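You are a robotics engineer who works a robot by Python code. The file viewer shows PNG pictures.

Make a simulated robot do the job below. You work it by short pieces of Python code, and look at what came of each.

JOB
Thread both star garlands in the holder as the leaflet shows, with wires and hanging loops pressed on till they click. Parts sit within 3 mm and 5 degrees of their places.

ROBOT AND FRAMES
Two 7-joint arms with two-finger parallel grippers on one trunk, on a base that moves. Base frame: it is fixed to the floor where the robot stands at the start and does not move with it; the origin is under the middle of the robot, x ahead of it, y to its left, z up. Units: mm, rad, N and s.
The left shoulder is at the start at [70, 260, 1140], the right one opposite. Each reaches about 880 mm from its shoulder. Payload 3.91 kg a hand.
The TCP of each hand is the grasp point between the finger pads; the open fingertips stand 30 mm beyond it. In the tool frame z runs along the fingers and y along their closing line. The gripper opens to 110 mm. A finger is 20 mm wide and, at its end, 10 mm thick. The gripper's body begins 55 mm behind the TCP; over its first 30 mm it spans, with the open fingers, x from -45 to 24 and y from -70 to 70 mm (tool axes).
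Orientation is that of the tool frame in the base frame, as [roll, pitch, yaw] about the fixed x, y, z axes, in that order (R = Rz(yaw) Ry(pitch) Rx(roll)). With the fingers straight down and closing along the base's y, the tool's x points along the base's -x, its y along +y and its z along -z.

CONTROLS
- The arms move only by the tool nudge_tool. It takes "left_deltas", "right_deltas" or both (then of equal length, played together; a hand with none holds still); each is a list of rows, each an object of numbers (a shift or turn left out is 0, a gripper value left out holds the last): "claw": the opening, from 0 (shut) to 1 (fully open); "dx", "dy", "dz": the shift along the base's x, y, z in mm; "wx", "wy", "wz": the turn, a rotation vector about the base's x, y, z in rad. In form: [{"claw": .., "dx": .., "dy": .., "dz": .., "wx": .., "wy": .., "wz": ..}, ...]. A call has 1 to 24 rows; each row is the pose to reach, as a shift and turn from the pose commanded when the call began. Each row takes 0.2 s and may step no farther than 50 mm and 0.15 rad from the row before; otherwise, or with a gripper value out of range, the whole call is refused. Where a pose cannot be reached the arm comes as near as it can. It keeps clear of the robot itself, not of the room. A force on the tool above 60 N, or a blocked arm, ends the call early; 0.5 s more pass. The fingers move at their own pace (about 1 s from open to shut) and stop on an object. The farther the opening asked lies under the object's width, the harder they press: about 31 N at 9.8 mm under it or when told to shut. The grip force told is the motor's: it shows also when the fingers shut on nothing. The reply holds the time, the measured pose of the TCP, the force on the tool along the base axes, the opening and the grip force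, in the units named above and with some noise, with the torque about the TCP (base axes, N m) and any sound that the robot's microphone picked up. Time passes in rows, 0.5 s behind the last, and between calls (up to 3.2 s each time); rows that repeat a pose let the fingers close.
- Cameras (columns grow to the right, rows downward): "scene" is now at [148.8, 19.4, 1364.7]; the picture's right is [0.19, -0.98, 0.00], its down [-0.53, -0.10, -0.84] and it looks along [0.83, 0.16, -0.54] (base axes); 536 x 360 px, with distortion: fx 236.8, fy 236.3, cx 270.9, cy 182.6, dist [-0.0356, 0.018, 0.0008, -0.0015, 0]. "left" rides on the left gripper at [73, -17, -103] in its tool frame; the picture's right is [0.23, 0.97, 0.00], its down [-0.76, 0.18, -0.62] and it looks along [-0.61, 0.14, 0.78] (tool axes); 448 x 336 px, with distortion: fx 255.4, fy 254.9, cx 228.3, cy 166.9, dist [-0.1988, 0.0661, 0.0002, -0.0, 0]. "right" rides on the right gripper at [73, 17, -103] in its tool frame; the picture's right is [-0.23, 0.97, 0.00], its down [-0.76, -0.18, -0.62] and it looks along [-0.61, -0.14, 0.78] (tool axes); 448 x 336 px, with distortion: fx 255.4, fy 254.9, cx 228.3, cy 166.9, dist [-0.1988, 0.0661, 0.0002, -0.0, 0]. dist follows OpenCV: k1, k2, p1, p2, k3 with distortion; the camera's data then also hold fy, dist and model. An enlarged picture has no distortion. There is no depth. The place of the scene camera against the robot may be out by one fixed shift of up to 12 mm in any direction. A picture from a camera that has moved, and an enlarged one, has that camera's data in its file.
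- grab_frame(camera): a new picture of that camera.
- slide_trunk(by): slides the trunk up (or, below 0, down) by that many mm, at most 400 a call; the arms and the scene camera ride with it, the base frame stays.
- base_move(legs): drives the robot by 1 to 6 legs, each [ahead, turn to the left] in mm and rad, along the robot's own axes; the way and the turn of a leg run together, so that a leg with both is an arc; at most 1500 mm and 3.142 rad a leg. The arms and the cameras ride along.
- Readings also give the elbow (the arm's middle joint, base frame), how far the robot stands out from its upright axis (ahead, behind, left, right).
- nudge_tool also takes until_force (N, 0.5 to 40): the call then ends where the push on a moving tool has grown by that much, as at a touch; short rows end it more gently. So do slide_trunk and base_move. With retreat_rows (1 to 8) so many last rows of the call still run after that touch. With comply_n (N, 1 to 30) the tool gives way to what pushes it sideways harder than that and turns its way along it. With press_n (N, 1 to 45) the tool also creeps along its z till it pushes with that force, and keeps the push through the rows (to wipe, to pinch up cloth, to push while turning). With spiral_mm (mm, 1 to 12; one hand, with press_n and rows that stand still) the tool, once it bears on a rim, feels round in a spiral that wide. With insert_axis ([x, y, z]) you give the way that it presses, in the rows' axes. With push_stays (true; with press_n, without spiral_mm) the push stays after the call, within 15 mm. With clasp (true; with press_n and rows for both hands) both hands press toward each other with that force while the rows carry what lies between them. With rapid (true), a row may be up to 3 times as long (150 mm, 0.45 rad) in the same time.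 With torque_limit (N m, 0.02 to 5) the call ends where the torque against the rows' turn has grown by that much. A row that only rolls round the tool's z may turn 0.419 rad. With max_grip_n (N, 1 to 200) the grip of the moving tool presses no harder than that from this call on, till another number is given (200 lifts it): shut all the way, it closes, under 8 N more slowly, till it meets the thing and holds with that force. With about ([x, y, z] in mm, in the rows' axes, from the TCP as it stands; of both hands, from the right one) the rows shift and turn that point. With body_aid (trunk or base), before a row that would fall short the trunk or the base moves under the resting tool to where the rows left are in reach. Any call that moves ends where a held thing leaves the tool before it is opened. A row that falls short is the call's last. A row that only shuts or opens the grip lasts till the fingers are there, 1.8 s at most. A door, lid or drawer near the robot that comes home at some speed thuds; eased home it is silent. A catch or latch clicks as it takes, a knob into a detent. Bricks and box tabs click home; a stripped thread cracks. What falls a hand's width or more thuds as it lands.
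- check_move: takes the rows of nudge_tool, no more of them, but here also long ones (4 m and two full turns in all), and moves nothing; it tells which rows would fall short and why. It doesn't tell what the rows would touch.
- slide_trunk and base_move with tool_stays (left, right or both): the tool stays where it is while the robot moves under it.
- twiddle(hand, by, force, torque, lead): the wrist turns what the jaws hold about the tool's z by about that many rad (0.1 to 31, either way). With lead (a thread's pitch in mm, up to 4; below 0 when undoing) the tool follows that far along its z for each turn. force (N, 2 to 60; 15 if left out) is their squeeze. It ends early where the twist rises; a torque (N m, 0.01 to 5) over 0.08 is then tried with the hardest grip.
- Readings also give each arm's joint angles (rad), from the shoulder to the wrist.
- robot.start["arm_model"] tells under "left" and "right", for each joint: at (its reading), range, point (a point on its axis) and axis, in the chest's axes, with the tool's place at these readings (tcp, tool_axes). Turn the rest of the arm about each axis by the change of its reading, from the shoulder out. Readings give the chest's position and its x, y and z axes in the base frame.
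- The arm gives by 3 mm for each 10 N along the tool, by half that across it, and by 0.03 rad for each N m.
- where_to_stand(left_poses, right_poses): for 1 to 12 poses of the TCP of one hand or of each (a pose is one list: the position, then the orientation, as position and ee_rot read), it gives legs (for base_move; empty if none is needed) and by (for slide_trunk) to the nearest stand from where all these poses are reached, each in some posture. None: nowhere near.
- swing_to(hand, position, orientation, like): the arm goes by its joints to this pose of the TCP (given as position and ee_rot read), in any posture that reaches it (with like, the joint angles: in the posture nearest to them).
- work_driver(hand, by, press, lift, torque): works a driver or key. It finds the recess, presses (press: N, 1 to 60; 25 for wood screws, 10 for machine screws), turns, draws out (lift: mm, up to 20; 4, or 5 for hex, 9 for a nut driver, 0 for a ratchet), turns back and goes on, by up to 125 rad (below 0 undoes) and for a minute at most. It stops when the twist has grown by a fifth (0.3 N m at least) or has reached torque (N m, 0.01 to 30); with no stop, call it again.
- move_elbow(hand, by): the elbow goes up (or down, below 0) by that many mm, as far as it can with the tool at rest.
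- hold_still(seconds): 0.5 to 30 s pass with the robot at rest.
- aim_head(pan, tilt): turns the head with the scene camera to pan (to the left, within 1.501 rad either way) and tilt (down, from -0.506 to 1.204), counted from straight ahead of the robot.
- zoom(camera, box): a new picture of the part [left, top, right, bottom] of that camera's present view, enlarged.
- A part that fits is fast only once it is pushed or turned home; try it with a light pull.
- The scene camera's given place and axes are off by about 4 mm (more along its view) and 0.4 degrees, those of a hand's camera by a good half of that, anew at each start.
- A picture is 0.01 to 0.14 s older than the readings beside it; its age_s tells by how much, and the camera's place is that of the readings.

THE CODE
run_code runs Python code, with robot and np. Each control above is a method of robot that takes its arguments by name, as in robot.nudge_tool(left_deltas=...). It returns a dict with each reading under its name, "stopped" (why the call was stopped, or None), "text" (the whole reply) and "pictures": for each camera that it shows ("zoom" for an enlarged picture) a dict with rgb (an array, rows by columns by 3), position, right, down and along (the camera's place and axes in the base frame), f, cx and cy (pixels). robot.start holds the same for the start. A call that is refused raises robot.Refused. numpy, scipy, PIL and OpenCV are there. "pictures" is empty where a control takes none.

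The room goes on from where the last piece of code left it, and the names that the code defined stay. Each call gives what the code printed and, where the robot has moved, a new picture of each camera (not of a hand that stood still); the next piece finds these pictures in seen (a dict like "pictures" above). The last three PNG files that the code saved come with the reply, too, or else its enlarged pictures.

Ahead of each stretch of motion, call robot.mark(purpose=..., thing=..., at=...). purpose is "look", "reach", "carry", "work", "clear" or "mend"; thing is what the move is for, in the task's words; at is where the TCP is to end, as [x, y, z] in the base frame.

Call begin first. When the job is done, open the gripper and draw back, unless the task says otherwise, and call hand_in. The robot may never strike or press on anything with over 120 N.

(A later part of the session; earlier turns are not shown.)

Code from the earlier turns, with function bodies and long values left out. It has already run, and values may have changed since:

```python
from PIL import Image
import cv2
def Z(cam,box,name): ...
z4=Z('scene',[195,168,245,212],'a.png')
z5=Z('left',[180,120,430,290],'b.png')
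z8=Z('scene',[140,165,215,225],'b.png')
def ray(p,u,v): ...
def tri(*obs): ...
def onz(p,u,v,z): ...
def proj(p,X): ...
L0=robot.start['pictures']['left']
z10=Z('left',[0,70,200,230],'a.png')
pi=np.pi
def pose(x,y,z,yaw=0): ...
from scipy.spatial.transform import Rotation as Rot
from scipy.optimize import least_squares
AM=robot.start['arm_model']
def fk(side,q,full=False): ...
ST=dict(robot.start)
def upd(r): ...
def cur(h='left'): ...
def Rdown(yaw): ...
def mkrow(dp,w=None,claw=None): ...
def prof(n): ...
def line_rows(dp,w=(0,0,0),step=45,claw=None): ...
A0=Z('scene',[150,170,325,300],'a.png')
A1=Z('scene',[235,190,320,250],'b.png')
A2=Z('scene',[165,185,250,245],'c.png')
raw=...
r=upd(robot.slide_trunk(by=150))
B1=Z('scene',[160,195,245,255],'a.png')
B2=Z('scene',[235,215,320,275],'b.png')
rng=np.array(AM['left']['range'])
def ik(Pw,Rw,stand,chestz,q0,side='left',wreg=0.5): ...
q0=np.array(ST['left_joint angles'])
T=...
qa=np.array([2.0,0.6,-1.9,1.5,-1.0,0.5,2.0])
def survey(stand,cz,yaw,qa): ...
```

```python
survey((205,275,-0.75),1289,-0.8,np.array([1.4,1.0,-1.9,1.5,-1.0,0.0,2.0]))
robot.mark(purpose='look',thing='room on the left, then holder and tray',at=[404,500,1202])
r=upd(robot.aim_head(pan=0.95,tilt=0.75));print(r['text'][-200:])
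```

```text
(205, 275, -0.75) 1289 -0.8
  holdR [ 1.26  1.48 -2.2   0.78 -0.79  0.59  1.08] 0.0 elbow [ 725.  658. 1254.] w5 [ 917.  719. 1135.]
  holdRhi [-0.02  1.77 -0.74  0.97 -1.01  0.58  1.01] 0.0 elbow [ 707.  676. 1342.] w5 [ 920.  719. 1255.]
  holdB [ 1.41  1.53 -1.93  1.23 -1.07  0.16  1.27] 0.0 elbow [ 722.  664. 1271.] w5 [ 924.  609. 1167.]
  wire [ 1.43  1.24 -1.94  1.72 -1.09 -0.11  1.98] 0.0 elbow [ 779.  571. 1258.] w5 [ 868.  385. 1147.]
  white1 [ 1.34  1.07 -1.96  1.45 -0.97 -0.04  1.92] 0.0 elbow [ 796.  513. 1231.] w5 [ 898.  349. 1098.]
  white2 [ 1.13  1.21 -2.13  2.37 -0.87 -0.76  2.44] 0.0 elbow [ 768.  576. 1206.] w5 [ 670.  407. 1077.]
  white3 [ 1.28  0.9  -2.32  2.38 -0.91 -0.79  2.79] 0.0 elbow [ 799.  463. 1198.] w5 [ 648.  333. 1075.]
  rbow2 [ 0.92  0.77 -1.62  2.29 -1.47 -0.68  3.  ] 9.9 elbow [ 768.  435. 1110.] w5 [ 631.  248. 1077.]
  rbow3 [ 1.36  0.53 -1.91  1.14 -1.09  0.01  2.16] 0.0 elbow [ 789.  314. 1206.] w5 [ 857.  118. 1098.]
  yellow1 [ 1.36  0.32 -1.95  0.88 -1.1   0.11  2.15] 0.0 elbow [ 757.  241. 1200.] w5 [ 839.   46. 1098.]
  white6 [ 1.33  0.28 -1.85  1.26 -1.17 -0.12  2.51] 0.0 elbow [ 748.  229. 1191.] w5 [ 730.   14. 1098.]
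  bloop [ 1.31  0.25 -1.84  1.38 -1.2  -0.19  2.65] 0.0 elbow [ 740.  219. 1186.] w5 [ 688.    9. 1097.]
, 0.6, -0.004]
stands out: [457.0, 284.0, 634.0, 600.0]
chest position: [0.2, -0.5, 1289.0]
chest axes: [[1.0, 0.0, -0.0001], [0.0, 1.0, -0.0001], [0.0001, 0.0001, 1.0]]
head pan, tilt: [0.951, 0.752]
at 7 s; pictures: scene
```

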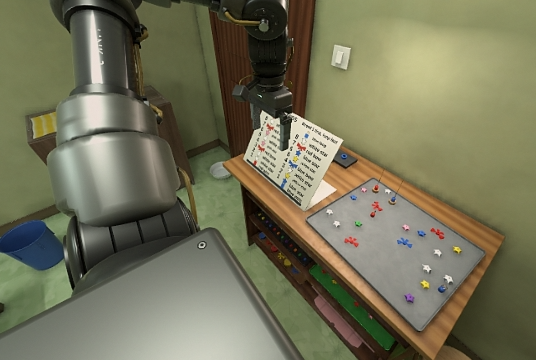

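```python
def ang(p,a,b,z=803):
    A=onz(p,*a,z);B=onz(p,*b,z);d=B-A;return np.arctan2(d[1],d[0]),np.linalg.norm(d)
bw=dict(rbow1=ang(B1,(449,268),(402,237)),rbow3=ang(B2,(310,117),(251,102)),bbow=ang(B2,(211,240),(144,257)),rbow2=ang(A0,(226,229),(187,238)))
for k,(a,l) in bw.items(): print(k,'yaw',a-pi/2,l)
G=dict(holdR=((930,770,880),0),holdRhi=((930,770,1000),0),holdB=((930,620,900),0),white1=((895,348,831),-0.4),white2=((617,412,831),-0.8),white3=((598,357,831),-1.1),
 rbow2=((583,274,831),bw['rbow2'][0]-pi/2),rbow1=((788,321,831),bw['rbow1'][0]-pi/2),bbow=((725,165,831),bw['bbow'][0]-pi/2),rbow3=((858,118,831),bw['rbow3'][0]-pi/2),yellow1=((850,48,831),-0.8),white6=((721,16,831),-1.0),bloop=((674,13,831),-1.0))
qa=np.array([1.4,1.0,-1.9,1.5,-1.0,0.0,2.0])
for stand in ((205,275,-0.75),(200,260,-0.62),(180,280,-0.7),(190,330,-0.8),(205,310,-0.65)):
    print(stand)
    for k,(P,yw) in G.items():
        q,e,pts=ik(P,Rdown(yw),stand,1289,qa)
        m=np.minimum(q-rng[:,0],rng[:,1]-q)
        if m.min()<0.3 or e>0.5: print('  ',k,round(yw,2),q,round(e,1),pts[3].round())
```

```text
rbow1 yaw -0.47772073413044724 46.97702944165058
rbow3 yaw -0.15137995495289314 43.73050192300564
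bbow yaw 0.4988519644725131 44.04453812820777
rbow2 yaw 0.4878131240083907 41.97275792856358
(205, 275, -0.75)
   holdRhi 0 [ 2.    1.56 -2.2   0.57 -1.47  0.17  1.34] 0.1 [ 716.  671. 1285.]
   white2 -0.8 [ 1.13  1.21 -2.13  2.37 -0.87 -0.76  2.44] 0.0 [ 768.  576. 1206.]
   white3 -1.1 [ 1.2   0.94 -2.18  2.39 -1.01 -0.79  2.5 ] 0.0 [ 793.  480. 1185.]
   rbow2 0.49 [-0.3   0.44 -0.09  2.17 -1.47 -1.18  3.  ] 105.8 [489. 582. 952.]
   bbow 0.5 [ 0.46  0.52 -0.48  1.44 -1.47 -0.87  3.  ] 93.8 [ 680.  428. 1001.]
   rbow3 -0.15 [ 1.3   0.54 -1.78  1.11 -1.16 -0.06  2.75] 0.0 [ 787.  320. 1193.]
   bloop -1.0 [ 1.33  0.24 -1.87  1.39 -1.18 -0.17  2.47] 0.0 [ 740.  217. 1190.]
(200, 260, -0.62)
   holdR 0 [ 1.28  1.24 -2.32  0.55 -0.78  0.74  1.86] 0.0 [ 720.  639. 1228.]
   holdRhi 0 [ 1.78  1.3  -2.35  0.52 -1.31  0.52  1.46] 0.0 [ 717.  651. 1294.]
   white2 -0.8 [ 1.18  1.1  -2.06  2.31 -0.99 -0.68  2.43] 0.0 [ 739.  595. 1201.]
   white3 -1.1 [ 1.21  0.87 -2.08  2.32 -1.1  -0.69  2.43] 0.0 [ 763.  513. 1181.]
   rbow2 0.49 [-0.13  0.5  -0.26  2.09 -1.47 -1.12  3.  ] 108.4 [497. 582. 952.]
   bbow 0.5 [ 0.67  0.44 -0.72  1.28 -1.47 -0.8   3.  ] 81.8 [ 683.  410. 1028.]
   rbow3 -0.15 [ 1.31  0.34 -1.81  0.9  -1.17  0.01  2.63] 0.0 [ 752.  306. 1189.]
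   bloop -1.0 [ 1.33  0.1  -1.88  1.25 -1.18 -0.13  2.36] 0.0 [ 711.  225. 1190.]
(180, 280, -0.7)
   holdR 0 [ 1.22  1.29 -2.32  0.53 -0.72  0.79  1.93] 0.0 [ 716.  635. 1225.]
   holdRhi 0 [ 1.71  1.32 -2.36  0.4  -1.32  0.61  1.42] 0.0 [ 723.  634. 1283.]
   white2 -0.8 [ 1.17  1.17 -2.06  2.29 -0.95 -0.65  2.42] 0.0 [ 736.  592. 1208.]
   white3 -1.1 [ 1.2   0.95 -2.06  2.31 -1.07 -0.67  2.41] 0.0 [ 758.  514. 1188.]
   rbow2 0.49 [-0.15  0.5  -0.18  2.06 -1.47 -1.1   3.  ] 108.6 [500. 581. 953.]
   bbow 0.5 [ 0.67  0.48 -0.68  1.24 -1.47 -0.77  3.  ] 78.1 [ 682.  405. 1036.]
   yellow1 -0.8 [ 1.38  0.11 -2.29  0.57 -0.95  0.47  2.16] 0.0 [ 694.  211. 1196.]
(190, 330, -0.8)
   holdRhi 0 [ 0.46  1.71 -0.94  0.95 -1.24  0.37  1.73] 0.0 [ 700.  721. 1321.]
   white2 -0.8 [ 1.17  1.1  -2.09  2.34 -0.97 -0.71  2.63] 0.0 [ 779.  564. 1199.]
   white3 -1.1 [ 1.21  0.88 -2.08  2.33 -1.09 -0.7   2.61] 0.0 [ 789.  480. 1182.]
   rbow2 0.49 [-0.19  0.35 -0.11  2.06 -1.47 -1.26  3.  ] 112.9 [489. 575. 933.]
   bbow 0.5 [ 0.6   0.43 -0.51  1.21 -1.47 -0.91  3.  ] 84.6 [ 683.  403. 1016.]
   yellow1 -0.8 [ 1.37  0.15 -2.28  0.56 -0.96  0.47  2.21] 0.0 [ 703.  220. 1195.]
(205, 310, -0.65)
   holdRhi 0 [ 2.06  1.45 -2.34  0.88 -1.38  0.22  1.65] 0.0 [ 698.  730. 1301.]
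   white2 -0.8 [ 1.2   0.96 -2.06  2.31 -1.06 -0.68  2.65] 0.0 [ 770.  576. 1188.]
   white3 -1.1 [ 1.22  0.74 -2.06  2.3  -1.16 -0.66  2.6 ] 0.0 [ 779.  494. 1174.]
   rbow2 0.49 [-0.09  0.35 -0.29  2.01 -1.47 -1.27  3.  ] 114.4 [490. 572. 929.]
   bbow 0.5 [ 0.72  0.3  -0.68  1.11 -1.47 -0.9   3.  ] 77.9 [ 683.  392. 1030.]
   rbow3 -0.15 [ 1.32  0.23 -1.84  0.72 -1.17  0.07  2.61] 0.0 [ 739.  301. 1187.]
   yellow1 -0.8 [ 1.33 -0.11 -2.51  0.35 -0.88  0.7   2.26] 0.2 [ 667.  212. 1174.]
   bloop -1.0 [ 1.33 -0.01 -1.9   1.05 -1.17 -0.05  2.31] 0.0 [ 689.  228. 1190.]
at 7 s; pictures: none, as the robot has not moved
```

```python
C0=robot.zoom(camera='scene',box=[240,100,345,215])['pictures']['zoom']
tx,ty,th=205,288,-0.73
x0,y0,h0=ST['robot x, y, heading']
a=np.arctan2(ty-y0,tx-x0);d=np.hypot(tx-x0,ty-y0)
robot.mark(purpose='reach',thing='red wire (stand that reaches tray and holder)',at=[838,390,1202])
r=upd(robot.base_move(legs=[[0,float(a-h0)],[float(d),0],[0,float(th-a)]]));print(r['text'])
```

```text
t: 15.9
left_position: [826.6, 398.6, 1201.7]
left_ee_rot: [-3.14, -0.001, 2.437]
left_wrist_force: [0.1, -1.0, -0.3]
left_ft_torque: [-0.01, -0.01, -0.02]
left_grip_width: 110.2
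left_finger_force: 0.0
left_joint angles: [-0.278, 2.244, 0.25, 1.972, -1.201, 0.546, 2.26]
left_elbow: [680.1, 592.8, 1514.6]
right_position: [287.7, -206.5, 1172.7]
right_ee_rot: [3.138, 0.0, 1.837]
right_wrist_force: [-0.3, -0.1, 0.4]
right_ft_torque: [0.01, 0.02, 0.04]
right_grip_width: 109.8
right_finger_force: 0.1
right_joint angles: [2.405, 0.833, -2.115, 2.367, -1.262, 0.45, -2.66]
right_elbow: [58.3, -290.7, 1482.5]
trunk travel left (down, up): [-800.0, 140.0]
robot x, y, heading: [195.5, 281.1, -0.7]
stands out: [457.0, 284.0, 634.0, 600.0]
chest position: [197.4, 279.5, 1289.7]
chest axes: [[0.7615, -0.6481, -0.0002], [0.6481, 0.7615, -0.0001], [0.0002, -0.0001, 1.0]]
head pan, tilt: [0.951, 0.752]
at 16 s; pictures: scene, right, left, 036_zoom.png
```

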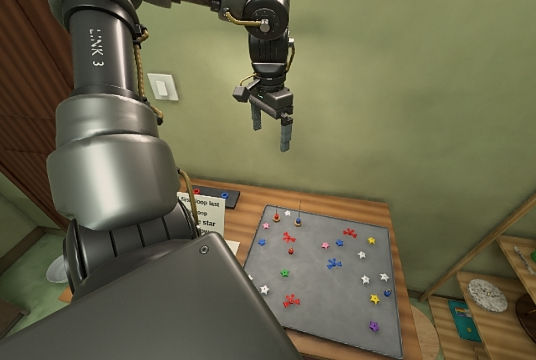

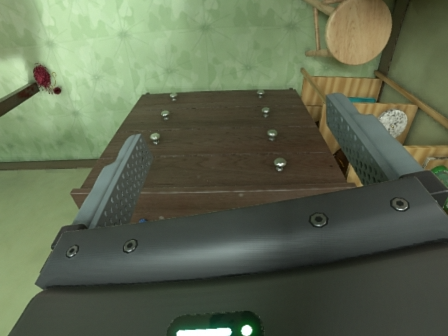

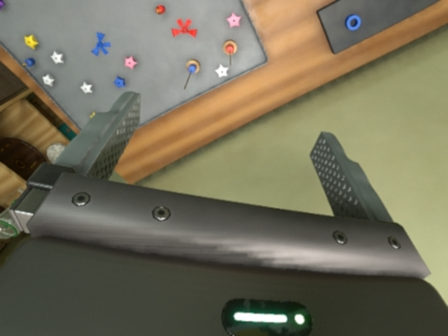

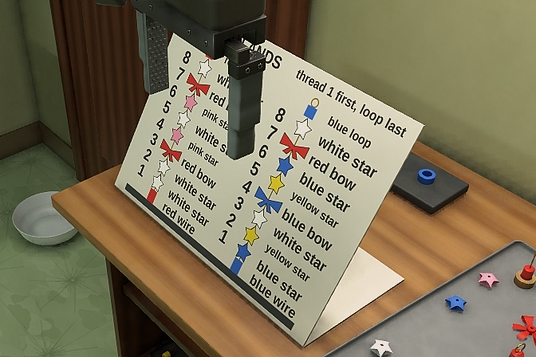

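```python
D0=Z('scene',[185,175,250,218],'a.png')
D1=Z('scene',[250,190,330,250],'b.png')
D2=Z('left',[165,25,255,95],'c.png')
```

```text
a.png (357, 536, 3) {'position': array([ 324.9,  270.4, 1496.7]), 'right': array([ 0.24, -0.97, -0.  ]), 'down': array([-0.66, -0.17, -0.73]), 'along': array([ 0.71,  0.18, -0.68]), 'f': 1945.6, 'cx': 707.7, 'cy': 63.7, 'age_s': 0.045}
b.png (357, 536, 3) {'position': array([ 324.9,  270.4, 1496.7]), 'right': array([ 0.24, -0.97, -0.  ]), 'down': array([-0.66, -0.17, -0.73]), 'along': array([ 0.71,  0.18, -0.68]), 'f': 1399.7, 'cx': 154.0, 'cy': -43.8, 'age_s': 0.045}
c.png (333, 448, 3) {'position': array([ 760.8,  433.3, 1306.9]), 'right': array([0.46, 0.89, 0.  ]), 'down': array([ 0.7 , -0.36,  0.62]), 'along': array([ 0.55, -0.29, -0.78]), 'f': 1059.1, 'cx': 306.4, 'cy': 636.6, 'age_s': 0.034}
at 16 s; pictures: a.png, b.png, c.png
```

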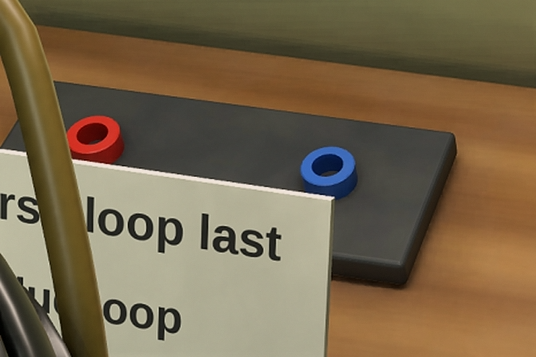

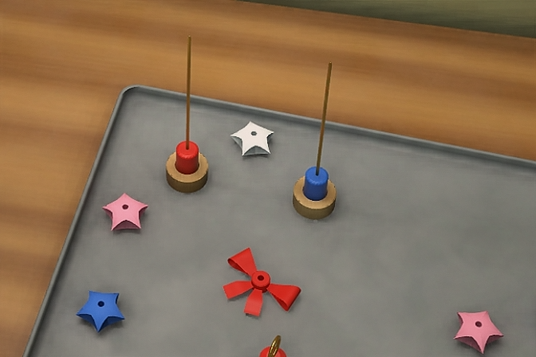

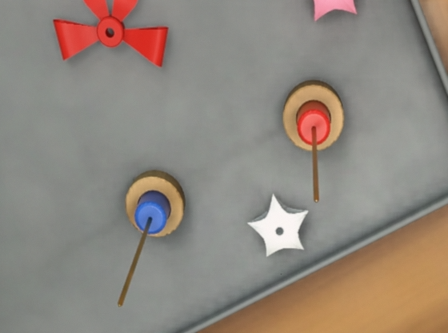

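```python
D3=Z('left',[310,0,400,66],'a.png')
D4=Z('scene',[315,222,405,282],'b.png')
D5=Z('scene',[240,255,330,315],'c.png')
D6=robot.zoom(camera='scene',box=[325,262,415,322])['pictures']['zoom']
D7=robot.zoom(camera='left',box=[10,15,150,110])['pictures']['zoom']
```

```text
a.png (333, 448, 3) {'position': array([ 760.8,  433.3, 1306.9]), 'right': array([0.46, 0.89, 0.  ]), 'down': array([ 0.7 , -0.36,  0.62]), 'along': array([ 0.55, -0.29, -0.78]), 'f': 958.6, 'cx': -314.0, 'cy': 733.1, 'age_s': 0.034}
b.png (357, 536, 3) {'position': array([ 324.9,  270.4, 1496.7]), 'right': array([ 0.24, -0.97, -0.  ]), 'down': array([-0.66, -0.17, -0.73]), 'along': array([ 0.71,  0.18, -0.68]), 'f': 1376.9, 'cx': -256.9, 'cy': -230.1, 'age_s': 0.045}
c.png (357, 536, 3) {'position': array([ 324.9,  270.4, 1496.7]), 'right': array([ 0.24, -0.97, -0.  ]), 'down': array([-0.66, -0.17, -0.73]), 'along': array([ 0.71,  0.18, -0.68]), 'f': 1378.7, 'cx': 184.1, 'cy': -423.4, 'age_s': 0.045}
at 16 s; pictures: a.png, b.png, c.png
```

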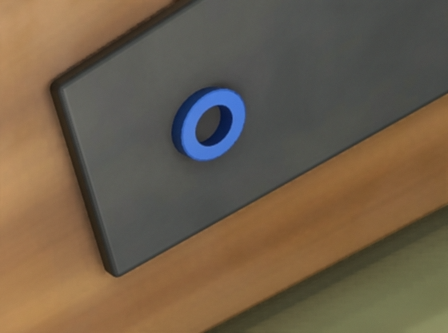

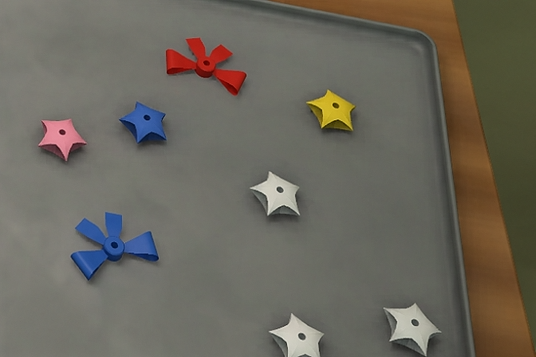

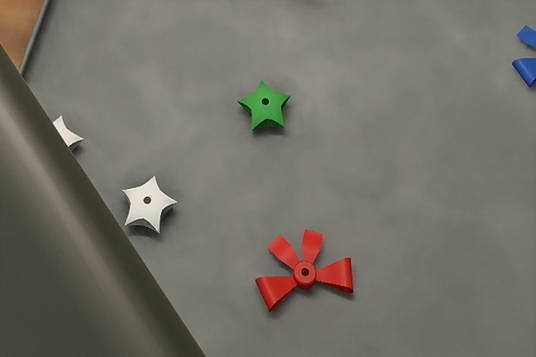

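```python
print('tipR',tri((D1,189.5,38),(D2,316.5,201)),tri((D1,189.5,38),(z4,197,21)))
print('capR',tri((D1,187.5,148),(D2,314,128)),tri((D1,187.5,148),(z4,226,197)))
print('tipB',tri((D1,330,64),(D2,120,305)),tri((D1,330,64),(z4,363,39)))
print('capB',tri((D1,317,174),(D2,151,218)),tri((D1,317,174),(z4,382,216)))
print('white1',tri((D1,254,133),(D2,279.5,231)),tri((D1,254,133),(A2,382,41)))
print('rbow1',tri((D1,261,279),(D2,110,33)),tri((D1,261,279),(A2,364,141)))
print('ringB',tri((D0,328,165),(D3,213.5,125)),tri((D0,328,165),(z8,231,93)))
print('ringR',onz(D0,93,134,820))
def big(p,box,s=4,name='a.png',marks=()):
    l,t,r_,b=box
    im=cv2.resize(p['rgb'][t:b,l:r_],None,fx=s,fy=s,interpolation=cv2.INTER_CUBIC)
    for (u,v) in marks:
        cv2.drawMarker(im,(int(round((u-l+.5)*s-.5)),int(round((v-t+.5)*s-.5))),(0,255,0),cv2.MARKER_CROSS,12,1)
    if name: Image.fromarray(im).save(name)
    return im
big(D1,(140,20,360,230),4,'a.png');
big(D0,(40,100,380,215),3,'b.png');
```

```text
tipR (array([862.47, 384.64, 919.48]), [0.37, 0.37]) (array([855.63, 382.15, 928.  ]), [0.85, 0.85])
capR (array([861.09, 384.51, 822.79]), [1.01, 1.01]) (array([858.18, 382.44, 827.84]), [0.59, 0.59])
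tipB (array([861.43, 303.42, 920.72]), [0.4, 0.4]) (array([856.42, 302.8 , 926.74]), [0.9, 0.9])
capB (array([860.7 , 303.68, 822.75]), [0.61, 0.61]) (array([857.71, 302.61, 827.67]), [0.52, 0.52])
white1 (array([896.44, 348.81, 806.24]), [0.83, 0.83]) (array([893.24, 347.53, 810.88]), [0.11, 0.11])
rbow1 (array([793.07, 323.84, 802.41]), [0.4, 0.4]) (array([790.01, 322.74, 807.99]), [0.53, 0.53])
ringB (array([911.36, 608.19, 822.13]), [2.47, 2.47]) (array([911.13, 604.68, 823.13]), [0.72, 0.72])
ringR [904.91 726.43 820.  ]
at 16 s; pictures: a.png, b.png
```

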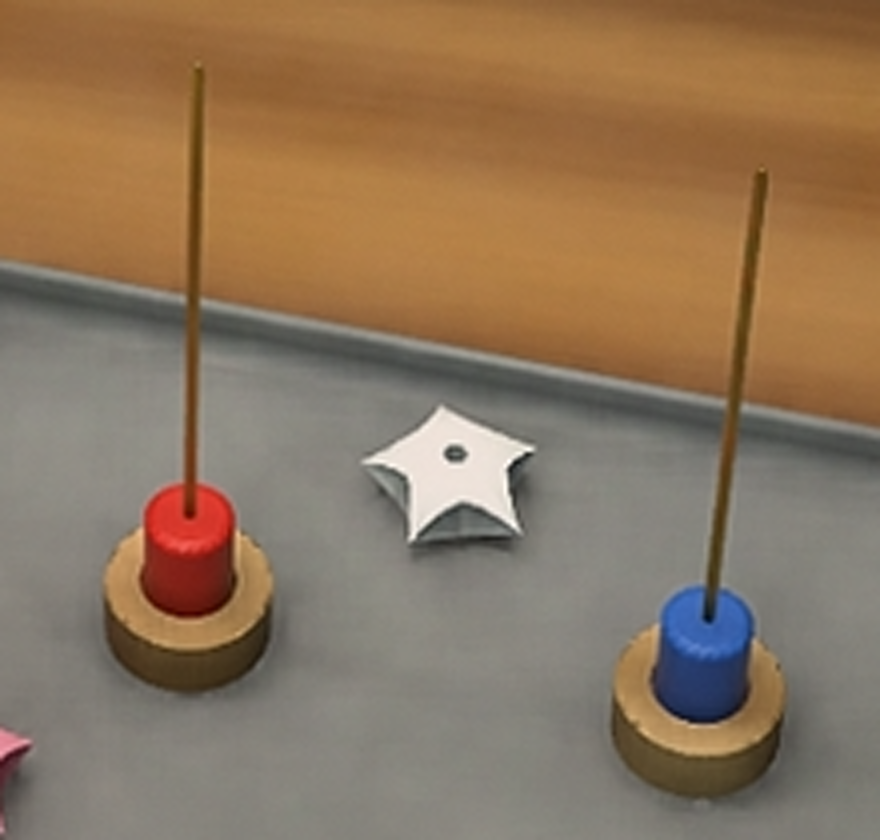

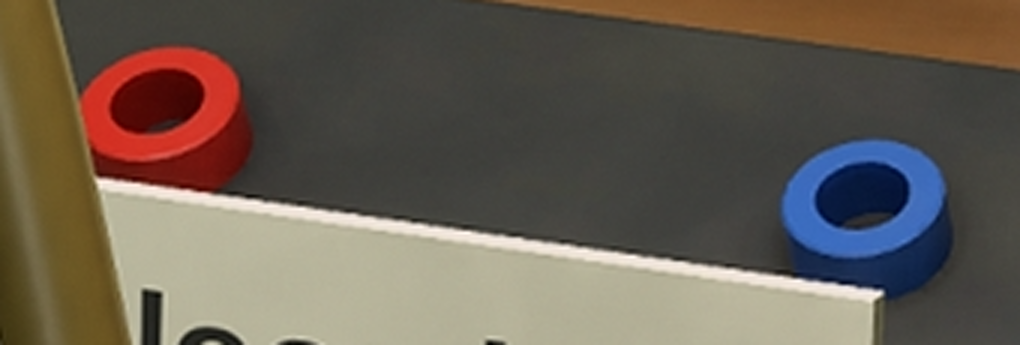

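```python
stand=(197.4,279.5,-0.705);cz=1289.7
q0=np.array(ST['left_joint angles'])
def fkw(q):
    p,R,pts=fk('left',q,True);Rb=np.array(ST['chest axes']).T;c=np.array(ST['chest position'])
    return Rb@p+c,Rb@R,pts@Rb.T+c
print(fkw(q0)[0],ST['left_position'])
for qs in ([1.4,1.2,-1.9,1.7,-1.1,0,2.5],[1.7,1.2,-2.3,1.7,-1.1,0,2.5],[1.0,1.3,-1.4,1.7,-1.1,0,2.5]):
    q1,e,pts=ik((858,384,1020),Rdown(-0.2),stand,cz,np.array(qs));print(q1,e,pts[3])
    for s in np.linspace(0,1,6):
        p,R,pts=fkw(q0+(q1-q0)*s);print('   ',p.round(),R[:,2],pts[3].round())
# plain rows for comparison
rows=line_rows(np.array([858,384,1020])-cur()[0],[0,0,0.5]);print(robot.check_move(left_deltas=rows)['text'])
```

```text
[ 827.49  398.34 1202.76] [826.6, 398.6, 1201.7]
[ 2.09  1.16 -2.33  1.85 -1.25  0.12  2.7 ] 0.0036468085794660785 [ 759.48  586.86 1355.63]
    [ 827.  398. 1203.] [ 0. -0. -1.] [ 680.  592. 1514.]
    [ 832.  506. 1159.] [ 0.01 -0.14 -0.99] [ 640.  694. 1452.]
    [ 814.  515. 1069.] [-0.07 -0.28 -0.96] [ 641.  732. 1358.]
    [ 801.  453. 1000.] [-0.17 -0.32 -0.93] [ 682.  706. 1289.]
    [810. 391. 982.] [-0.18 -0.22 -0.96] [ 734.  645. 1287.]
    [ 858.  384. 1020.] [-0.  0. -1.] [ 760.  587. 1356.]
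[ 2.09  1.16 -2.33  1.85 -1.25  0.12  2.7 ] 0.003282719478369354 [ 759.46  586.71 1356.11]
    [ 827.  398. 1203.] [ 0. -0. -1.] [ 680.  592. 1514.]
    [ 832.  506. 1159.] [ 0.01 -0.14 -0.99] [ 640.  695. 1452.]
    [ 814.  515. 1069.] [-0.07 -0.28 -0.96] [ 641.  732. 1358.]
    [ 801.  453. 1000.] [-0.18 -0.32 -0.93] [ 682.  706. 1289.]
    [810. 391. 982.] [-0.18 -0.22 -0.96] [ 734.  644. 1287.]
    [ 858.  384. 1020.] [-0.  0. -1.] [ 759.  587. 1356.]
[ 2.08  1.16 -2.32  1.85 -1.26  0.11  2.7 ] 0.004128895714704217 [ 759.51  587.07 1354.98]
    [ 827.  398. 1203.] [ 0. -0. -1.] [ 680.  592. 1514.]
    [ 833.  506. 1159.] [ 0.01 -0.14 -0.99] [ 640.  694. 1452.]
    [ 814.  516. 1069.] [-0.07 -0.28 -0.96] [ 641.  732. 1358.]
    [ 802.  454. 1001.] [-0.17 -0.32 -0.93] [ 681.  707. 1289.]
    [810. 392. 982.] [-0.18 -0.21 -0.96] [ 733.  645. 1287.]
    [ 858.  384. 1020.] [-0.  0. -1.] [ 760.  587. 1355.]
every row is in reach
at 16 s; pictures: scene
```

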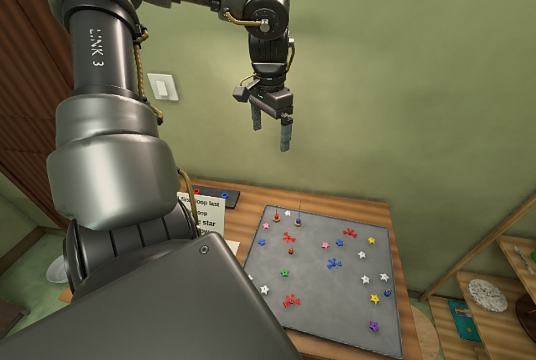

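```python
def chk(wps):
    p0,R0_=cur();rows=[]
    for P,yw in wps:
        rows.append(mkrow(np.array(P)-p0,(Rdown(yw)*R0_.inv()).as_rotvec()))
    return robot.check_move(left_deltas=rows)['text']
base=[((858,384,1020),-0.2),((861,384,872),-0.2),((861,384,950),-0.2),((908,726,950),0),((908,726,880),0),((908,726,1000),0)]
print(chk(base))
for P,yw in (((896,349,826),-0.3),((617,412,826),-0.8),((598,357,826),-1.0),((850,48,826),-0.8),((674,13,826),-1.0),((583,274,826),-2.65),((725,165,826),-2.65),((583,274,826),-1.08)):
    print(P,chk(base+[((P[0],P[1],980),yw),(P,yw)]))
```

```text
left hand would fall short: row 2 (row 2: joint 1 at its end (1 is at the shoulder); short by 20.0 mm and 0.0 rad; another posture of the arm reaches the last pose; with body_aid the robot looks for a place from which the rows are in reach)
(896, 349, 826) left hand would fall short: row 2, 8 (row 2: joint 1 at its end (1 is at the shoulder); short by 20.0 mm and 0.0 rad; another posture of the arm reaches the last pose; with body_aid the robot looks for a place from which the rows are in reach)
(617, 412, 826) left hand would fall short: row 2, 7, 8 (row 2: joint 1 at its end (1 is at the shoulder); short by 20.0 mm and 0.0 rad; another posture of the arm reaches the last pose; with body_aid the robot looks for a place from which the rows are in reach)
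(598, 357, 826) left hand would fall short: row 2, 7, 8 (row 2: joint 1 at its end (1 is at the shoulder); short by 20.0 mm and 0.0 rad; another posture of the arm reaches the last pose; with body_aid the robot looks for a place from which the rows are in reach)
(850, 48, 826) left hand would fall short: row 2, 7, 8 (row 2: joint 1 at its end (1 is at the shoulder); short by 20.0 mm and 0.0 rad; another posture of the arm reaches the last pose; with body_aid the robot looks for a place from which the rows are in reach)
(674, 13, 826) left hand would fall short: row 2, 7, 8 (row 2: joint 1 at its end (1 is at the shoulder); short by 20.0 mm and 0.0 rad; another posture of the arm reaches the last pose; with body_aid the robot looks for a place from which the rows are in reach)
(583, 274, 826) left hand would fall short: row 2, 7, 8 (row 2: joint 1 at its end (1 is at the shoulder); short by 20.0 mm and 0.0 rad; another posture of the arm reaches the last pose; with body_aid the robot looks for a place from which the rows are in reach)
(725, 165, 826) left hand would fall short: row 2, 7, 8 (row 2: joint 1 at its end (1 is at the shoulder); short by 20.0 mm and 0.0 rad; another posture of the arm reaches the last pose; with body_aid the robot looks for a place from which the rows are in reach)
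(583, 274, 826) left hand would fall short: row 2, 7, 8 (row 2: joint 1 at its end (1 is at the shoulder); short by 20.0 mm and 0.0 rad; another posture of the arm reaches the last pose; with body_aid the robot looks for a place from which the rows are in reach)
at 16 s; pictures: scene
```

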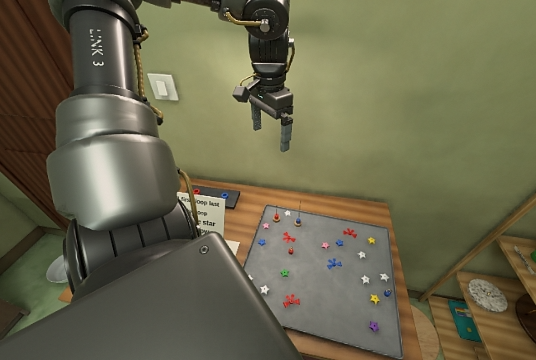

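```python
q1,e,pts=ik((860,384,1030),Rdown(-0.1),stand,cz,np.array([1.7,1.2,-2.1,1.7,-1.1,0,2.5]));print(q1)
robot.mark(purpose='reach',thing='red wire',at=[861,384,872])
r=upd(robot.swing_to(hand='left',position=[860,384,1030],orientation=[pi,0,pi-0.1],like=[float(x) for x in q1]));print(r['text'])
```

```text
[ 2.12  1.16 -2.33  1.85 -1.27  0.13  2.8 ]
t: 20.8
left_position: [860.9, 383.7, 1029.0]
left_ee_rot: [-3.141, -0.001, 3.039]
left_wrist_force: [-0.8, -0.1, 0.0]
left_ft_torque: [0.03, 0.02, -0.02]
left_grip_width: 110.2
left_finger_force: 0.0
left_joint angles: [2.058, 1.178, -2.241, 1.834, -1.316, 0.122, 2.784]
left_elbow: [757.7, 588.3, 1353.0]
right_position: [287.8, -206.4, 1172.5]
right_ee_rot: [3.14, 0.001, 1.84]
right_wrist_force: [0.0, -0.4, -0.2]
right_ft_torque: [0.01, 0.03, 0.01]
right_grip_width: 109.8
right_finger_force: 0.0
right_joint angles: [2.409, 0.831, -2.119, 2.367, -1.258, 0.45, -2.662]
right_elbow: [63.0, -290.5, 1484.7]
trunk travel left (down, up): [-800.0, 140.0]
robot x, y, heading: [195.4, 281.1, -0.7]
stands out: [491.0, 284.0, 678.0, 599.0]
chest position: [197.3, 279.7, 1289.4]
chest axes: [[0.7618, -0.6479, -0.0001], [0.6479, 0.7618, -0.0001], [0.0001, 0.0001, 1.0]]
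head pan, tilt: [0.951, 0.752]
at 21 s; pictures: scene, left
```

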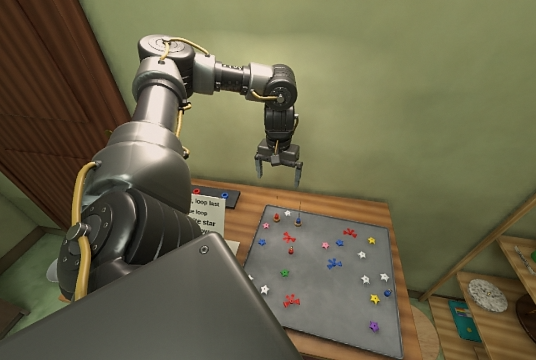

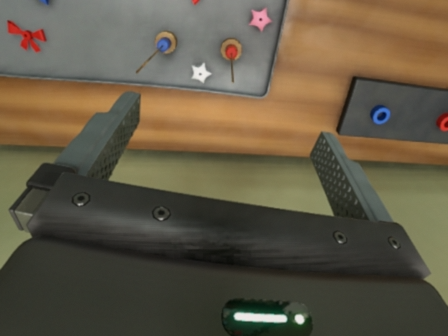

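```python
E0=Z('left',[190,30,265,90],'a.png')
E1=Z('left',[125,22,205,82],'b.png')
E2=Z('left',[365,85,448,147],'c.png')
E3=robot.zoom(camera='scene',box=[250,130,330,230])['pictures']['zoom']
for k in ('position','right','down','along'): print(k,repr(E0[k].tolist()), seen['left'][k].tolist())
print(E0['f'],E0['cx'],E0['cy'])
def gather(h='left',n=8):
    # readings without motion
    out=[]
    for i in range(n):
        r=robot.grab_frame(camera=h); out.append(r)
    return out
g=gather(n=3);print(g[0]['text']); print([x['pictures']['left']['position'].tolist() for x in g],[x['pictures']['left']['right'].tolist() for x in g])
```

```text
a.png (333, 448, 3) {'position': array([ 787.2,  375. , 1134.6]), 'right': array([-0.13,  0.99, -0.  ]), 'down': array([0.78, 0.1 , 0.62]), 'along': array([ 0.62,  0.08, -0.78]), 'f': 1254.3, 'cx': 228.1, 'cy': 718.3, 'age_s': 0.017}
b.png (333, 448, 3) {'position': array([ 787.2,  375. , 1134.6]), 'right': array([-0.13,  0.99, -0.  ]), 'down': array([0.78, 0.1 , 0.62]), 'along': array([ 0.62,  0.08, -0.78]), 'f': 1158.3, 'cx': 536.9, 'cy': 727.8, 'age_s': 0.017}
c.png (333, 448, 3) {'position': array([ 787.2,  375. , 1134.6]), 'right': array([-0.13,  0.99, -0.  ]), 'down': array([0.78, 0.1 , 0.62]), 'along': array([ 0.62,  0.08, -0.78]), 'f': 1035.0, 'cx': -588.6, 'cy': 402.9, 'age_s': 0.017}
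position [787.2, 375.0, 1134.6] [787.2, 375.0, 1134.6]
right [-0.1259, 0.992, -0.0] [-0.1259, 0.992, -0.0]
down [0.7777, 0.0987, 0.6209] [0.7777, 0.0987, 0.6209]
along [0.616, 0.0781, -0.7839] [0.616, 0.0781, -0.7839]
1254.3 228.1 718.3
taken
[[787.2, 375.0, 1134.6], [787.2, 375.0, 1134.6], [787.2, 375.0, 1134.6]] [[-0.1259, 0.992, -0.0], [-0.1259, 0.992, -0.0], [-0.1259, 0.992, -0.0]]
at 21 s; pictures: a.png, b.png, c.png
```

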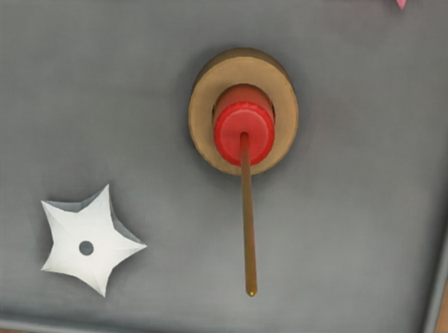

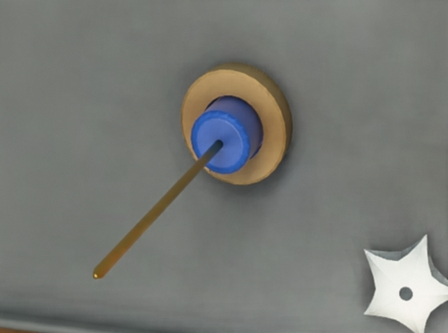

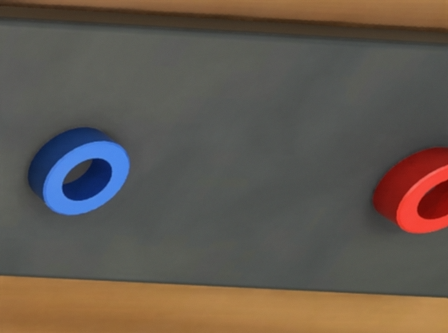

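```python
def Rc(p): 
    M=np.stack([p['right'],p['down'],p['along']],1); U,_,Vt=np.linalg.svd(M); return U@Vt
CAL={'left':np.zeros(6),'scene':np.zeros(9)}
def kind(p): return 'scene' if p['position'][2]>1340 else 'left'
def corr(p,cal=None):
    cal=cal or CAL;k=kind(p);c=cal[k];R=Rc(p);q=dict(p)
    pos=np.array(p['position'])+R@c[:3]
    if k=='scene':
        h=-0.705 if p['position'][1]>200 else 0.0
        pos=pos+Rot.from_euler('z',h).apply(c[6:9])
    R2=R@Rot.from_rotvec(c[3:6]).as_matrix()
    q.update(position=pos,right=R2[:,0],down=R2[:,1],along=R2[:,2]);return q
OBS={}
def ob(name,*o): OBS.setdefault(name,[]).extend(o)
ob('tipR',(D1,189.3,37.5),(D2,316.5,200.5),(z4,197,22),(E0,252,292.5),(B1,352,45))
ob('capR',(D1,187,148.3),(D2,314,128),(z4,226,197),(E0,244.5,134))
ob('tipB',(D1,330,63.5),(D2,120,304),(z4,363,40),(E1,97.5,275))
ob('capB',(D1,316.8,174),(D2,151,218),(z4,382,216),(E1,219,143))
ob('white1',(D1,253.5,133),(D2,279.5,231),(A2,382,41),(E0,86,247.5),(E1,405.5,293.5),(B1,433,143),(z4,322,192))
ob('rbow1',(D1,261,279),(D2,110,33),(A2,364,141),(B1,419,251))
ob('ringB',(D0,327.5,164.5),(D3,213.5,125),(z8,231,93),(E2,86.5,179),(B1,126,75))
ob('pink1',(D1,125,207),(A2,251,95),(B1,313,202))
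ob('pink2',(A1,138,134),(B2,148,157),(D4,62,131.5),(D1,479,324))
ob('blue2',(A1,219,121),(B2,221,143),(D4,146.5,117))
ob('yellow1',(A1,394,106),(B2,381,127),(D4,335.5,105))
ob('white4',(A1,329,166),(B2,321,190),(D4,280,189))
ob('white5',(A1,324,267),(B2,316,296),(D4,301.5,336.5))
PTS={}
def BA(verbose=True,extra=None):
    names=list(OBS);X0=np.array([tri(*OBS[n])[0] if n not in PTS else PTS[n] for n in names])
    def f(x):
        cal={'left':x[:6]*[1,1,1,.001,.001,.001],'scene':x[6:15]*[1,1,1,.001,.001,.001,1,1,1]};X=x[15:].reshape(-1,3);res=[];cache={}
        for n,P in zip(names,X):
            for p,u,v in OBS[n]:
                if id(p) not in cache: cache[id(p)]=corr(p,cal)
                dist=np.linalg.norm(P-p['position'])
                sig=np.sqrt(0.6**2+(0.15*p['f']/dist)**2)
                res.append((proj(cache[id(p)],P)-[u,v])/sig)
        res.append(x[:6]/[2,2,2.5,4,4,4]);res.append(x[6:15]/[4,4,6,7,7,7,6,6,6])
        if extra: res.append(extra(dict(zip(names,X)),cal))
        return np.concatenate(res)
    x0=np.r_[CAL['left']/[1,1,1,.001,.001,.001],CAL['scene']/[1,1,1,.001,.001,.001,1,1,1],X0.ravel()]
    s=least_squares(f,x0,loss='soft_l1',f_scale=2)
    x=s.x;CAL['left']=x[:6]*[1,1,1,.001,.001,.001];CAL['scene']=x[6:15]*[1,1,1,.001,.001,.001,1,1,1]
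    sd=np.sqrt(np.diag(np.linalg.inv(s.jac.T@s.jac)))
    for n,P in zip(names,x[15:].reshape(-1,3)): PTS[n]=P
    print('left',x[:6],'+-',sd[:6],'\nscene',x[6:15],'cost',s.cost,len(s.fun))
    if verbose:
        for i,n in enumerate(names):
            print(n,PTS[n],sd[15+3*i:18+3*i],[round(float(np.linalg.norm(proj(corr(p),PTS[n])-[u,v])),1) for p,u,v in OBS[n]])
BA()
p,R=cur();print('cam in tool',R.inv().apply(E0['position']-p),R.inv().apply(corr(E0)['position']-p))
```

```text
left [-1.47 -1.71 -1.28 -0.78 -0.24  4.02] +- [1.03 1.6  1.99 2.02 2.31 2.75] 
scene [ 2.79 -3.23  0.46 -3.96 -6.66  1.19  0.09  1.01  3.67] cost 14.524466409067363 119
tipR [857.19 386.49 930.29] [0.57 0.72 2.51] [0.7, 0.4, 0.7, 0.5, 0.7]
capR [856.61 386.44 832.21] [0.61 0.68 2.5 ] [0.2, 0.5, 0.6, 0.6]
tipB [856.7  306.47 930.02] [0.67 0.73 2.48] [0.4, 0.4, 0.3, 0.4]
capB [856.32 306.56 831.94] [0.7  0.71 2.49] [0.3, 0.7, 0.5, 0.3]
white1 [891.39 351.36 815.95] [0.63 0.68 2.5 ] [0.3, 0.3, 1.1, 0.2, 0.3, 0.4, 0.0]
rbow1 [790.2  326.58 811.01] [0.74 0.74 2.54] [0.3, 0.3, 0.8, 0.6]
ringB [908.12 608.48 828.8 ] [0.87 0.88 2.57] [0.4, 0.4, 0.6, 0.3, 0.7]
pink1 [817.98 415.57 814.04] [1.22 0.86 2.75] [0.0, 0.2, 0.2]
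pink2 [788.19 202.65 814.49] [1.23 0.82 2.76] [0.7, 0.5, 0.4, 0.6]
blue2 [809.52 156.73 814.63] [1.41 0.89 2.79] [0.2, 0.0, 0.2]
yellow1 [843.5   51.71 815.7 ] [1.65 1.08 2.82] [0.4, 0.4, 0.1]
white4 [780.36  84.16 815.53] [1.54 0.99 2.85] [0.5, 0.4, 0.2]
white5 [697.91  75.75 815.56] [1.53 1.04 2.93] [0.1, 0.3, 0.3]
cam in tool [  72.53  -16.26 -105.52] [  74.27  -18.18 -105.45]
at 21 s; pictures: none, as the robot has not moved
```

```python
LOG=[]
def log(r):
    upd(r)
    pic=r['pictures'].get('left') if r.get('pictures') else None
    if pic is None: pic=robot.grab_frame(camera='left')['pictures']['left']
    LOG.append((np.array(r['left_position']),Rot.from_euler('xyz',r['left_ee_rot']),np.array(pic['position']),Rc(pic)))
    return r
def brief(r):
    print('t',r['t'],'pos',r['left_position'],'rot',r['left_ee_rot'],'F',r['left_wrist_force'],'T',r['left_ft_torque'],'w',r['left_grip_width'],'gf',r['left_finger_force'],'stopped',r['stopped'])
    print('   q',r['left_joint angles'],'elbow',r['left_elbow'],'chest',r['chest position'])
    for l in r['text'].split('\n'):
        if not l.startswith(('t:','left_','right_','trunk travel','robot x','stands out','chest','head pan','left joints allow','right joints allow')): print('   >>',l)
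LOG.append((np.array(robot.start['left_position']),Rot.from_euler('xyz',robot.start['left_ee_rot']),np.array(L0['position']),Rc(L0)))
LOG.append((np.array([826.6,398.6,1201.7]),Rot.from_euler('xyz',[-3.14,-0.001,2.437]),np.array(D2['position']),Rc(D2)))
LOG.append((cur()[0],cur()[1],np.array(E0['position']),Rc(E0)))
CMD=[np.array([860.,384,1030]),-0.1]
robot.mark(purpose='reach',thing='red wire',at=[857,386.5,884])
tgt=np.array([857,386.5,884.])
rows=line_rows(tgt-CMD[0],step=35,claw=0.25)
r=log(robot.nudge_tool(left_deltas=rows));CMD[0]=tgt;brief(r);print(len(rows),r['pictures'].keys())
F0=Z('left',[130,60,290,210],'a.png')
F1=Z('scene',[245,170,320,230],'b.png')
```

```text
t 22.6 pos [858.6, 388.7, 882.8] rot [3.138, 0.003, 3.038] F [-0.2, 0.6, -0.5] T [-0.03, 0.01, 0.03] w 27.6 gf 0.0 stopped None
   q [1.552, 1.143, -2.091, 1.681, -1.037, -0.068, 2.695] elbow [774.5, 569.1, 1269.6] chest [197.5, 279.6, 1290.1]
7 dict_keys([])
a.png (333, 448, 3) {'position': array([784.1, 379. , 987.4]), 'right': array([-0.13,  0.99,  0.  ]), 'down': array([0.77, 0.1 , 0.63]), 'along': array([ 0.62,  0.08, -0.78]), 'f': 533.8, 'cx': 266.1, 'cy': 239.3, 'age_s': 0.047}
b.png (357, 536, 3) {'position': array([ 325. ,  270.6, 1497.1]), 'right': array([ 0.24, -0.97, -0.  ]), 'down': array([-0.66, -0.17, -0.73]), 'along': array([ 0.71,  0.18, -0.68]), 'f': 1403.7, 'cx': 198.7, 'cy': 75.0, 'age_s': 0.025}
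at 23 s; pictures: scene, left, a.png, b.png
```

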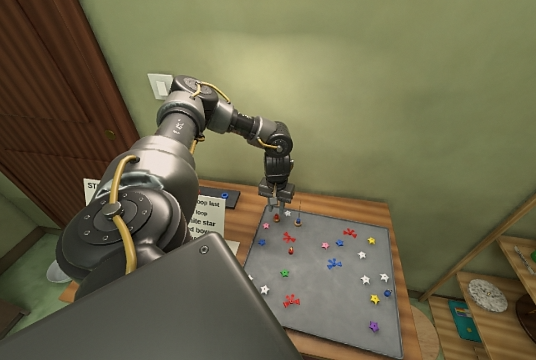

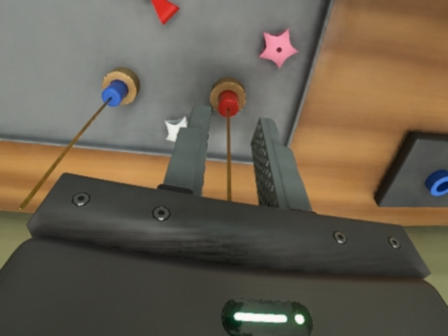

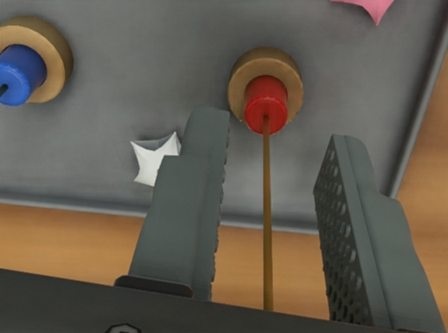

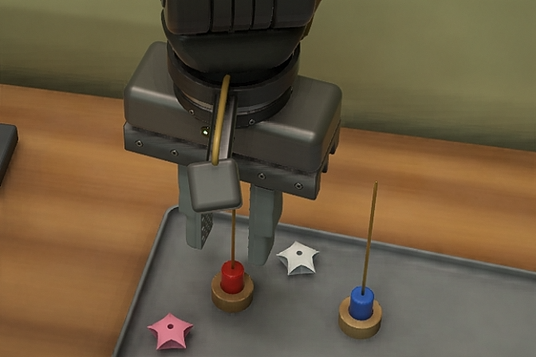

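```python
F2=Z('left',[185,70,285,145],'a.png')
F3=Z('left',[250,15,325,75],'b.png')
F4=Z('left',[10,60,150,215],'c.png')
F5=robot.zoom(camera='left',box=[400,150,448,215])['pictures']['zoom']
```

```text
a.png (333, 448, 3) {'position': array([784.1, 379. , 987.4]), 'right': array([-0.13,  0.99,  0.  ]), 'down': array([0.77, 0.1 , 0.63]), 'along': array([ 0.62,  0.08, -0.78]), 'f': 1074.7, 'cx': 194.1, 'cy': 425.2, 'age_s': 0.047}
b.png (333, 448, 3) {'position': array([784.1, 379. , 987.4]), 'right': array([-0.13,  0.99,  0.  ]), 'down': array([0.77, 0.1 , 0.63]), 'along': array([ 0.62,  0.08, -0.78]), 'f': 1149.3, 'cx': -67.3, 'cy': 758.7, 'age_s': 0.047}
c.png (333, 448, 3) {'position': array([784.1, 379. , 987.4]), 'right': array([-0.13,  0.99,  0.  ]), 'down': array([0.77, 0.1 , 0.63]), 'along': array([ 0.62,  0.08, -0.78]), 'f': 469.8, 'cx': 498.5, 'cy': 230.5, 'age_s': 0.047}
at 23 s; pictures: a.png, b.png, c.png
```

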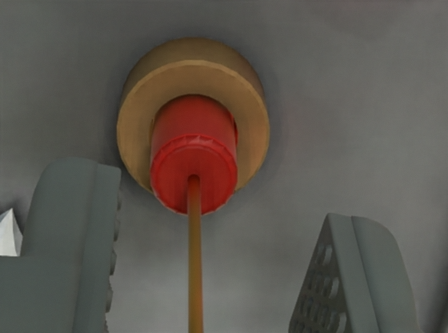

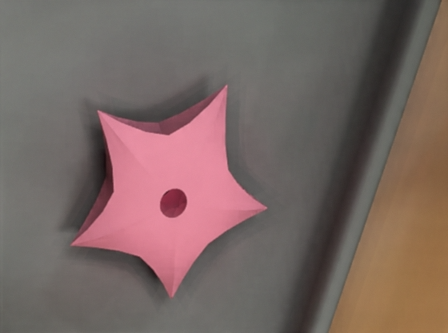

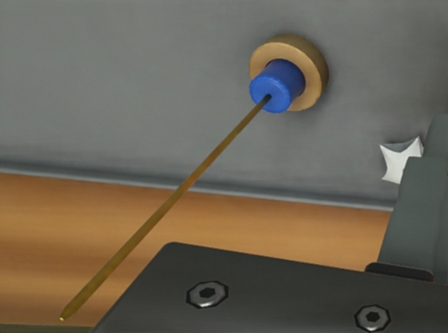

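```python
ob('capR',(F2,194,180),(F0,266.5,117.5),(F1,232.5,269))
ob('pink1',(F3,173.5,203),(F1,170,327))
ob('tipB',(F4,62,318),(F1,376,183.5))
ob('capB',(F4,267,97),(F1,363,293))
ob('white1',(F1,299,253))
BA()
def mount():
    t=np.mean([R.inv().apply(c-p) for p,R,c,M in LOG],0)
    Rm=Rot.concatenate([R.inv()*Rot.from_matrix(M) for p,R,c,M in LOG]).mean()
    return t,Rm
def toolpose(pic):
    t,Rm=mount();R=Rot.from_matrix(Rc(pic))*Rm.inv();return np.array(pic['position'])-R.apply(t),R
print(mount()[0],mount()[1].as_matrix().T, [R.inv().apply(c-p) for p,R,c,M in LOG])
P,R=toolpose(F2);print(P,R.as_euler('xyz'))
def tray_(pic,u,v,axis,val,c=True):
    P,R=toolpose(pic);o,d=ray(corr(pic) if c else pic,u,v);o=R.inv().apply(o-P);d=R.inv().apply(d);return o+d*(val-o[axis])/d[axis]
for c in (True,False):
    print('tip corners at z=30',tray_(F2,121,168,2,30,c),tray_(F2,329,212,2,30,c))
    print('open',tray_(z10,319,67,2,30,c),tray_(z5,232,38,2,30,c))
print('wire in tool',R.inv().apply(PTS['capR']-P),R.inv().apply(PTS['tipR']-P))
```

```text
left [-3.22 -1.7  -1.48 -3.3   1.78  5.97] +- [0.54 1.55 1.9  1.01 2.03 2.53] 
scene [ 3.34 -3.43  0.13 -3.55 -5.84  2.18  0.16  1.42  3.87] cost 20.016492801851303 139
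tipR [857.41 385.42 931.52] [0.46 0.42 2.4 ] [0.6, 0.1, 0.7, 0.4, 0.5]
capR [857.25 385.67 833.01] [0.46 0.42 2.41] [0.1, 0.6, 0.7, 0.6, 0.2, 0.6, 0.8]
tipB [856.97 305.64 930.97] [0.6  0.47 2.37] [0.3, 0.6, 0.5, 0.2, 0.3, 0.3]
capB [856.93 305.82 833.01] [0.59 0.47 2.4 ] [0.0, 0.7, 0.6, 0.7, 0.4, 1.1]
white1 [892.   350.58 816.86] [0.51 0.43 2.41] [0.2, 0.5, 1.0, 0.3, 0.3, 0.5, 0.1, 0.2]
rbow1 [790.93 325.9  811.8 ] [0.58 0.54 2.44] [0.4, 0.4, 0.9, 0.5]
ringB [908.85 607.47 830.1 ] [0.73 0.61 2.47] [0.4, 0.5, 0.6, 0.3, 0.8]
pink1 [817.95 414.55 815.74] [0.51 0.49 2.45] [0.3, 0.5, 0.1, 0.2, 0.3]
pink2 [788.58 201.97 815.39] [1.18 0.62 2.59] [0.7, 0.4, 0.4, 0.6]
blue2 [809.87 156.04 815.5 ] [1.37 0.65 2.62] [0.2, 0.1, 0.2]
yellow1 [843.73  50.99 816.51] [1.63 0.78 2.63] [0.4, 0.4, 0.1]
white4 [780.65  83.52 816.33] [1.51 0.74 2.64] [0.5, 0.5, 0.2]
white5 [698.21  75.2  816.31] [1.49 0.84 2.64] [0.0, 0.3, 0.3]
[  72.8  -16.2 -105.2] [[ 0.23  0.97 -0.  ]
 [-0.76  0.18 -0.62]
 [-0.61  0.14  0.78]] [array([  73.19,  -15.21, -105.29]), array([  72.71,  -16.35, -105.1 ]), array([  72.53,  -16.26, -105.52]), array([  72.78,  -16.98, -104.88])]
[858.59 387.77 882.5 ] [3.14 0.   3.04]
tip corners at z=30 [ 10.   -14.52  30.  ] [ 9.93 14.93 30.  ]
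open [  9.69 -55.6   30.  ] [ 9.77 56.48 30.  ]
tip corners at z=30 [  8.96 -11.43  30.  ] [ 9.08 17.93 30.  ]
open [  8.4  -52.49  30.  ] [ 9.18 59.2  30.  ]
wire in tool [ 1.3  -2.31 49.48] [  0.75  -2.38 -49.02]
at 23 s; pictures: none, as the robot has not moved
```

```python
def fingers(X,cal):
    res=[]
    for pic,u,v,w,s in FOBS:
        P,R=toolpose(pic);o,d=ray(corr(pic,cal),u,v);o=R.inv().apply(o-P);d=R.inv().apply(d);q=o+d*(30-o[2])/d[2]
        res+= [(q[0]-10)/0.6,(q[1]-s*(w/2+0.9))/0.3]
    return np.array(res)
FOBS=[(F2,121,168,27.6,-1),(F2,329,212,27.6,1),(z10,319,67,110.2,-1),(z5,232,38,110.2,1)]
BA(False,fingers);print({k:PTS[k] for k in('tipR','capR','ringB','white1')})
P,R=toolpose(F2);w=(PTS['capR']+PTS['tipR'])/2;d=w-P;d[2]=0;print(d)
rows=[mkrow(d*0.6,claw=0.18),mkrow(d,claw=0.12),mkrow(d,claw=0.06),mkrow(d,claw=0),mkrow(d,claw=0),mkrow(d,claw=0)]
r=log(robot.nudge_tool(left_deltas=rows));CMD[0]=CMD[0]+d;brief(r)
G0=Z('left',[185,70,285,145],'a.png');G1=Z('left',[130,60,330,210],'b.png');print(toolpose(G0)[0])
```

```text
left [-3.47 -1.98 -1.45 -3.82  1.86  5.83] +- [0.27 0.27 0.52 0.62 1.65 2.3 ] 
scene [ 3.62 -3.26 -0.12 -3.32 -5.84  2.15  0.08  1.4   3.62] cost 20.62293911391167 147
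{'tipR': array([857.35, 385.18, 931.31]), 'capR': array([857.23, 385.42, 832.75]), 'ringB': array([908.78, 607.25, 829.93]), 'white1': array([892.02, 350.33, 816.6 ])}
[-1.3  -2.47  0.  ]
t 24.4 pos [856.7, 384.4, 882.9] rot [3.135, 0.004, 3.038] F [-1.0, 2.0, 0.1] T [0.1, -0.02, 0.03] w 1.0 gf 31.0 stopped None
   q [1.55, 1.134, -2.087, 1.686, -1.044, -0.073, 2.71] elbow [774.8, 567.7, 1270.2] chest [197.4, 279.9, 1290.1]
a.png (333, 448, 3) {'position': array([781.1, 374. , 987.9]), 'right': array([-0.13,  0.99,  0.01]), 'down': array([0.77, 0.09, 0.63]), 'along': array([ 0.62,  0.08, -0.78]), 'f': 1074.7, 'cx': 194.1, 'cy': 425.2, 'age_s': 0.03}
b.png (333, 448, 3) {'position': array([781.1, 374. , 987.9]), 'right': array([-0.13,  0.99,  0.01]), 'down': array([0.77, 0.09, 0.63]), 'along': array([ 0.62,  0.08, -0.78]), 'f': 532.5, 'cx': 219.9, 'cy': 239.3, 'age_s': 0.03}
[855.66 383.59 882.91]
at 24 s; pictures: scene, left, a.png, b.png
```

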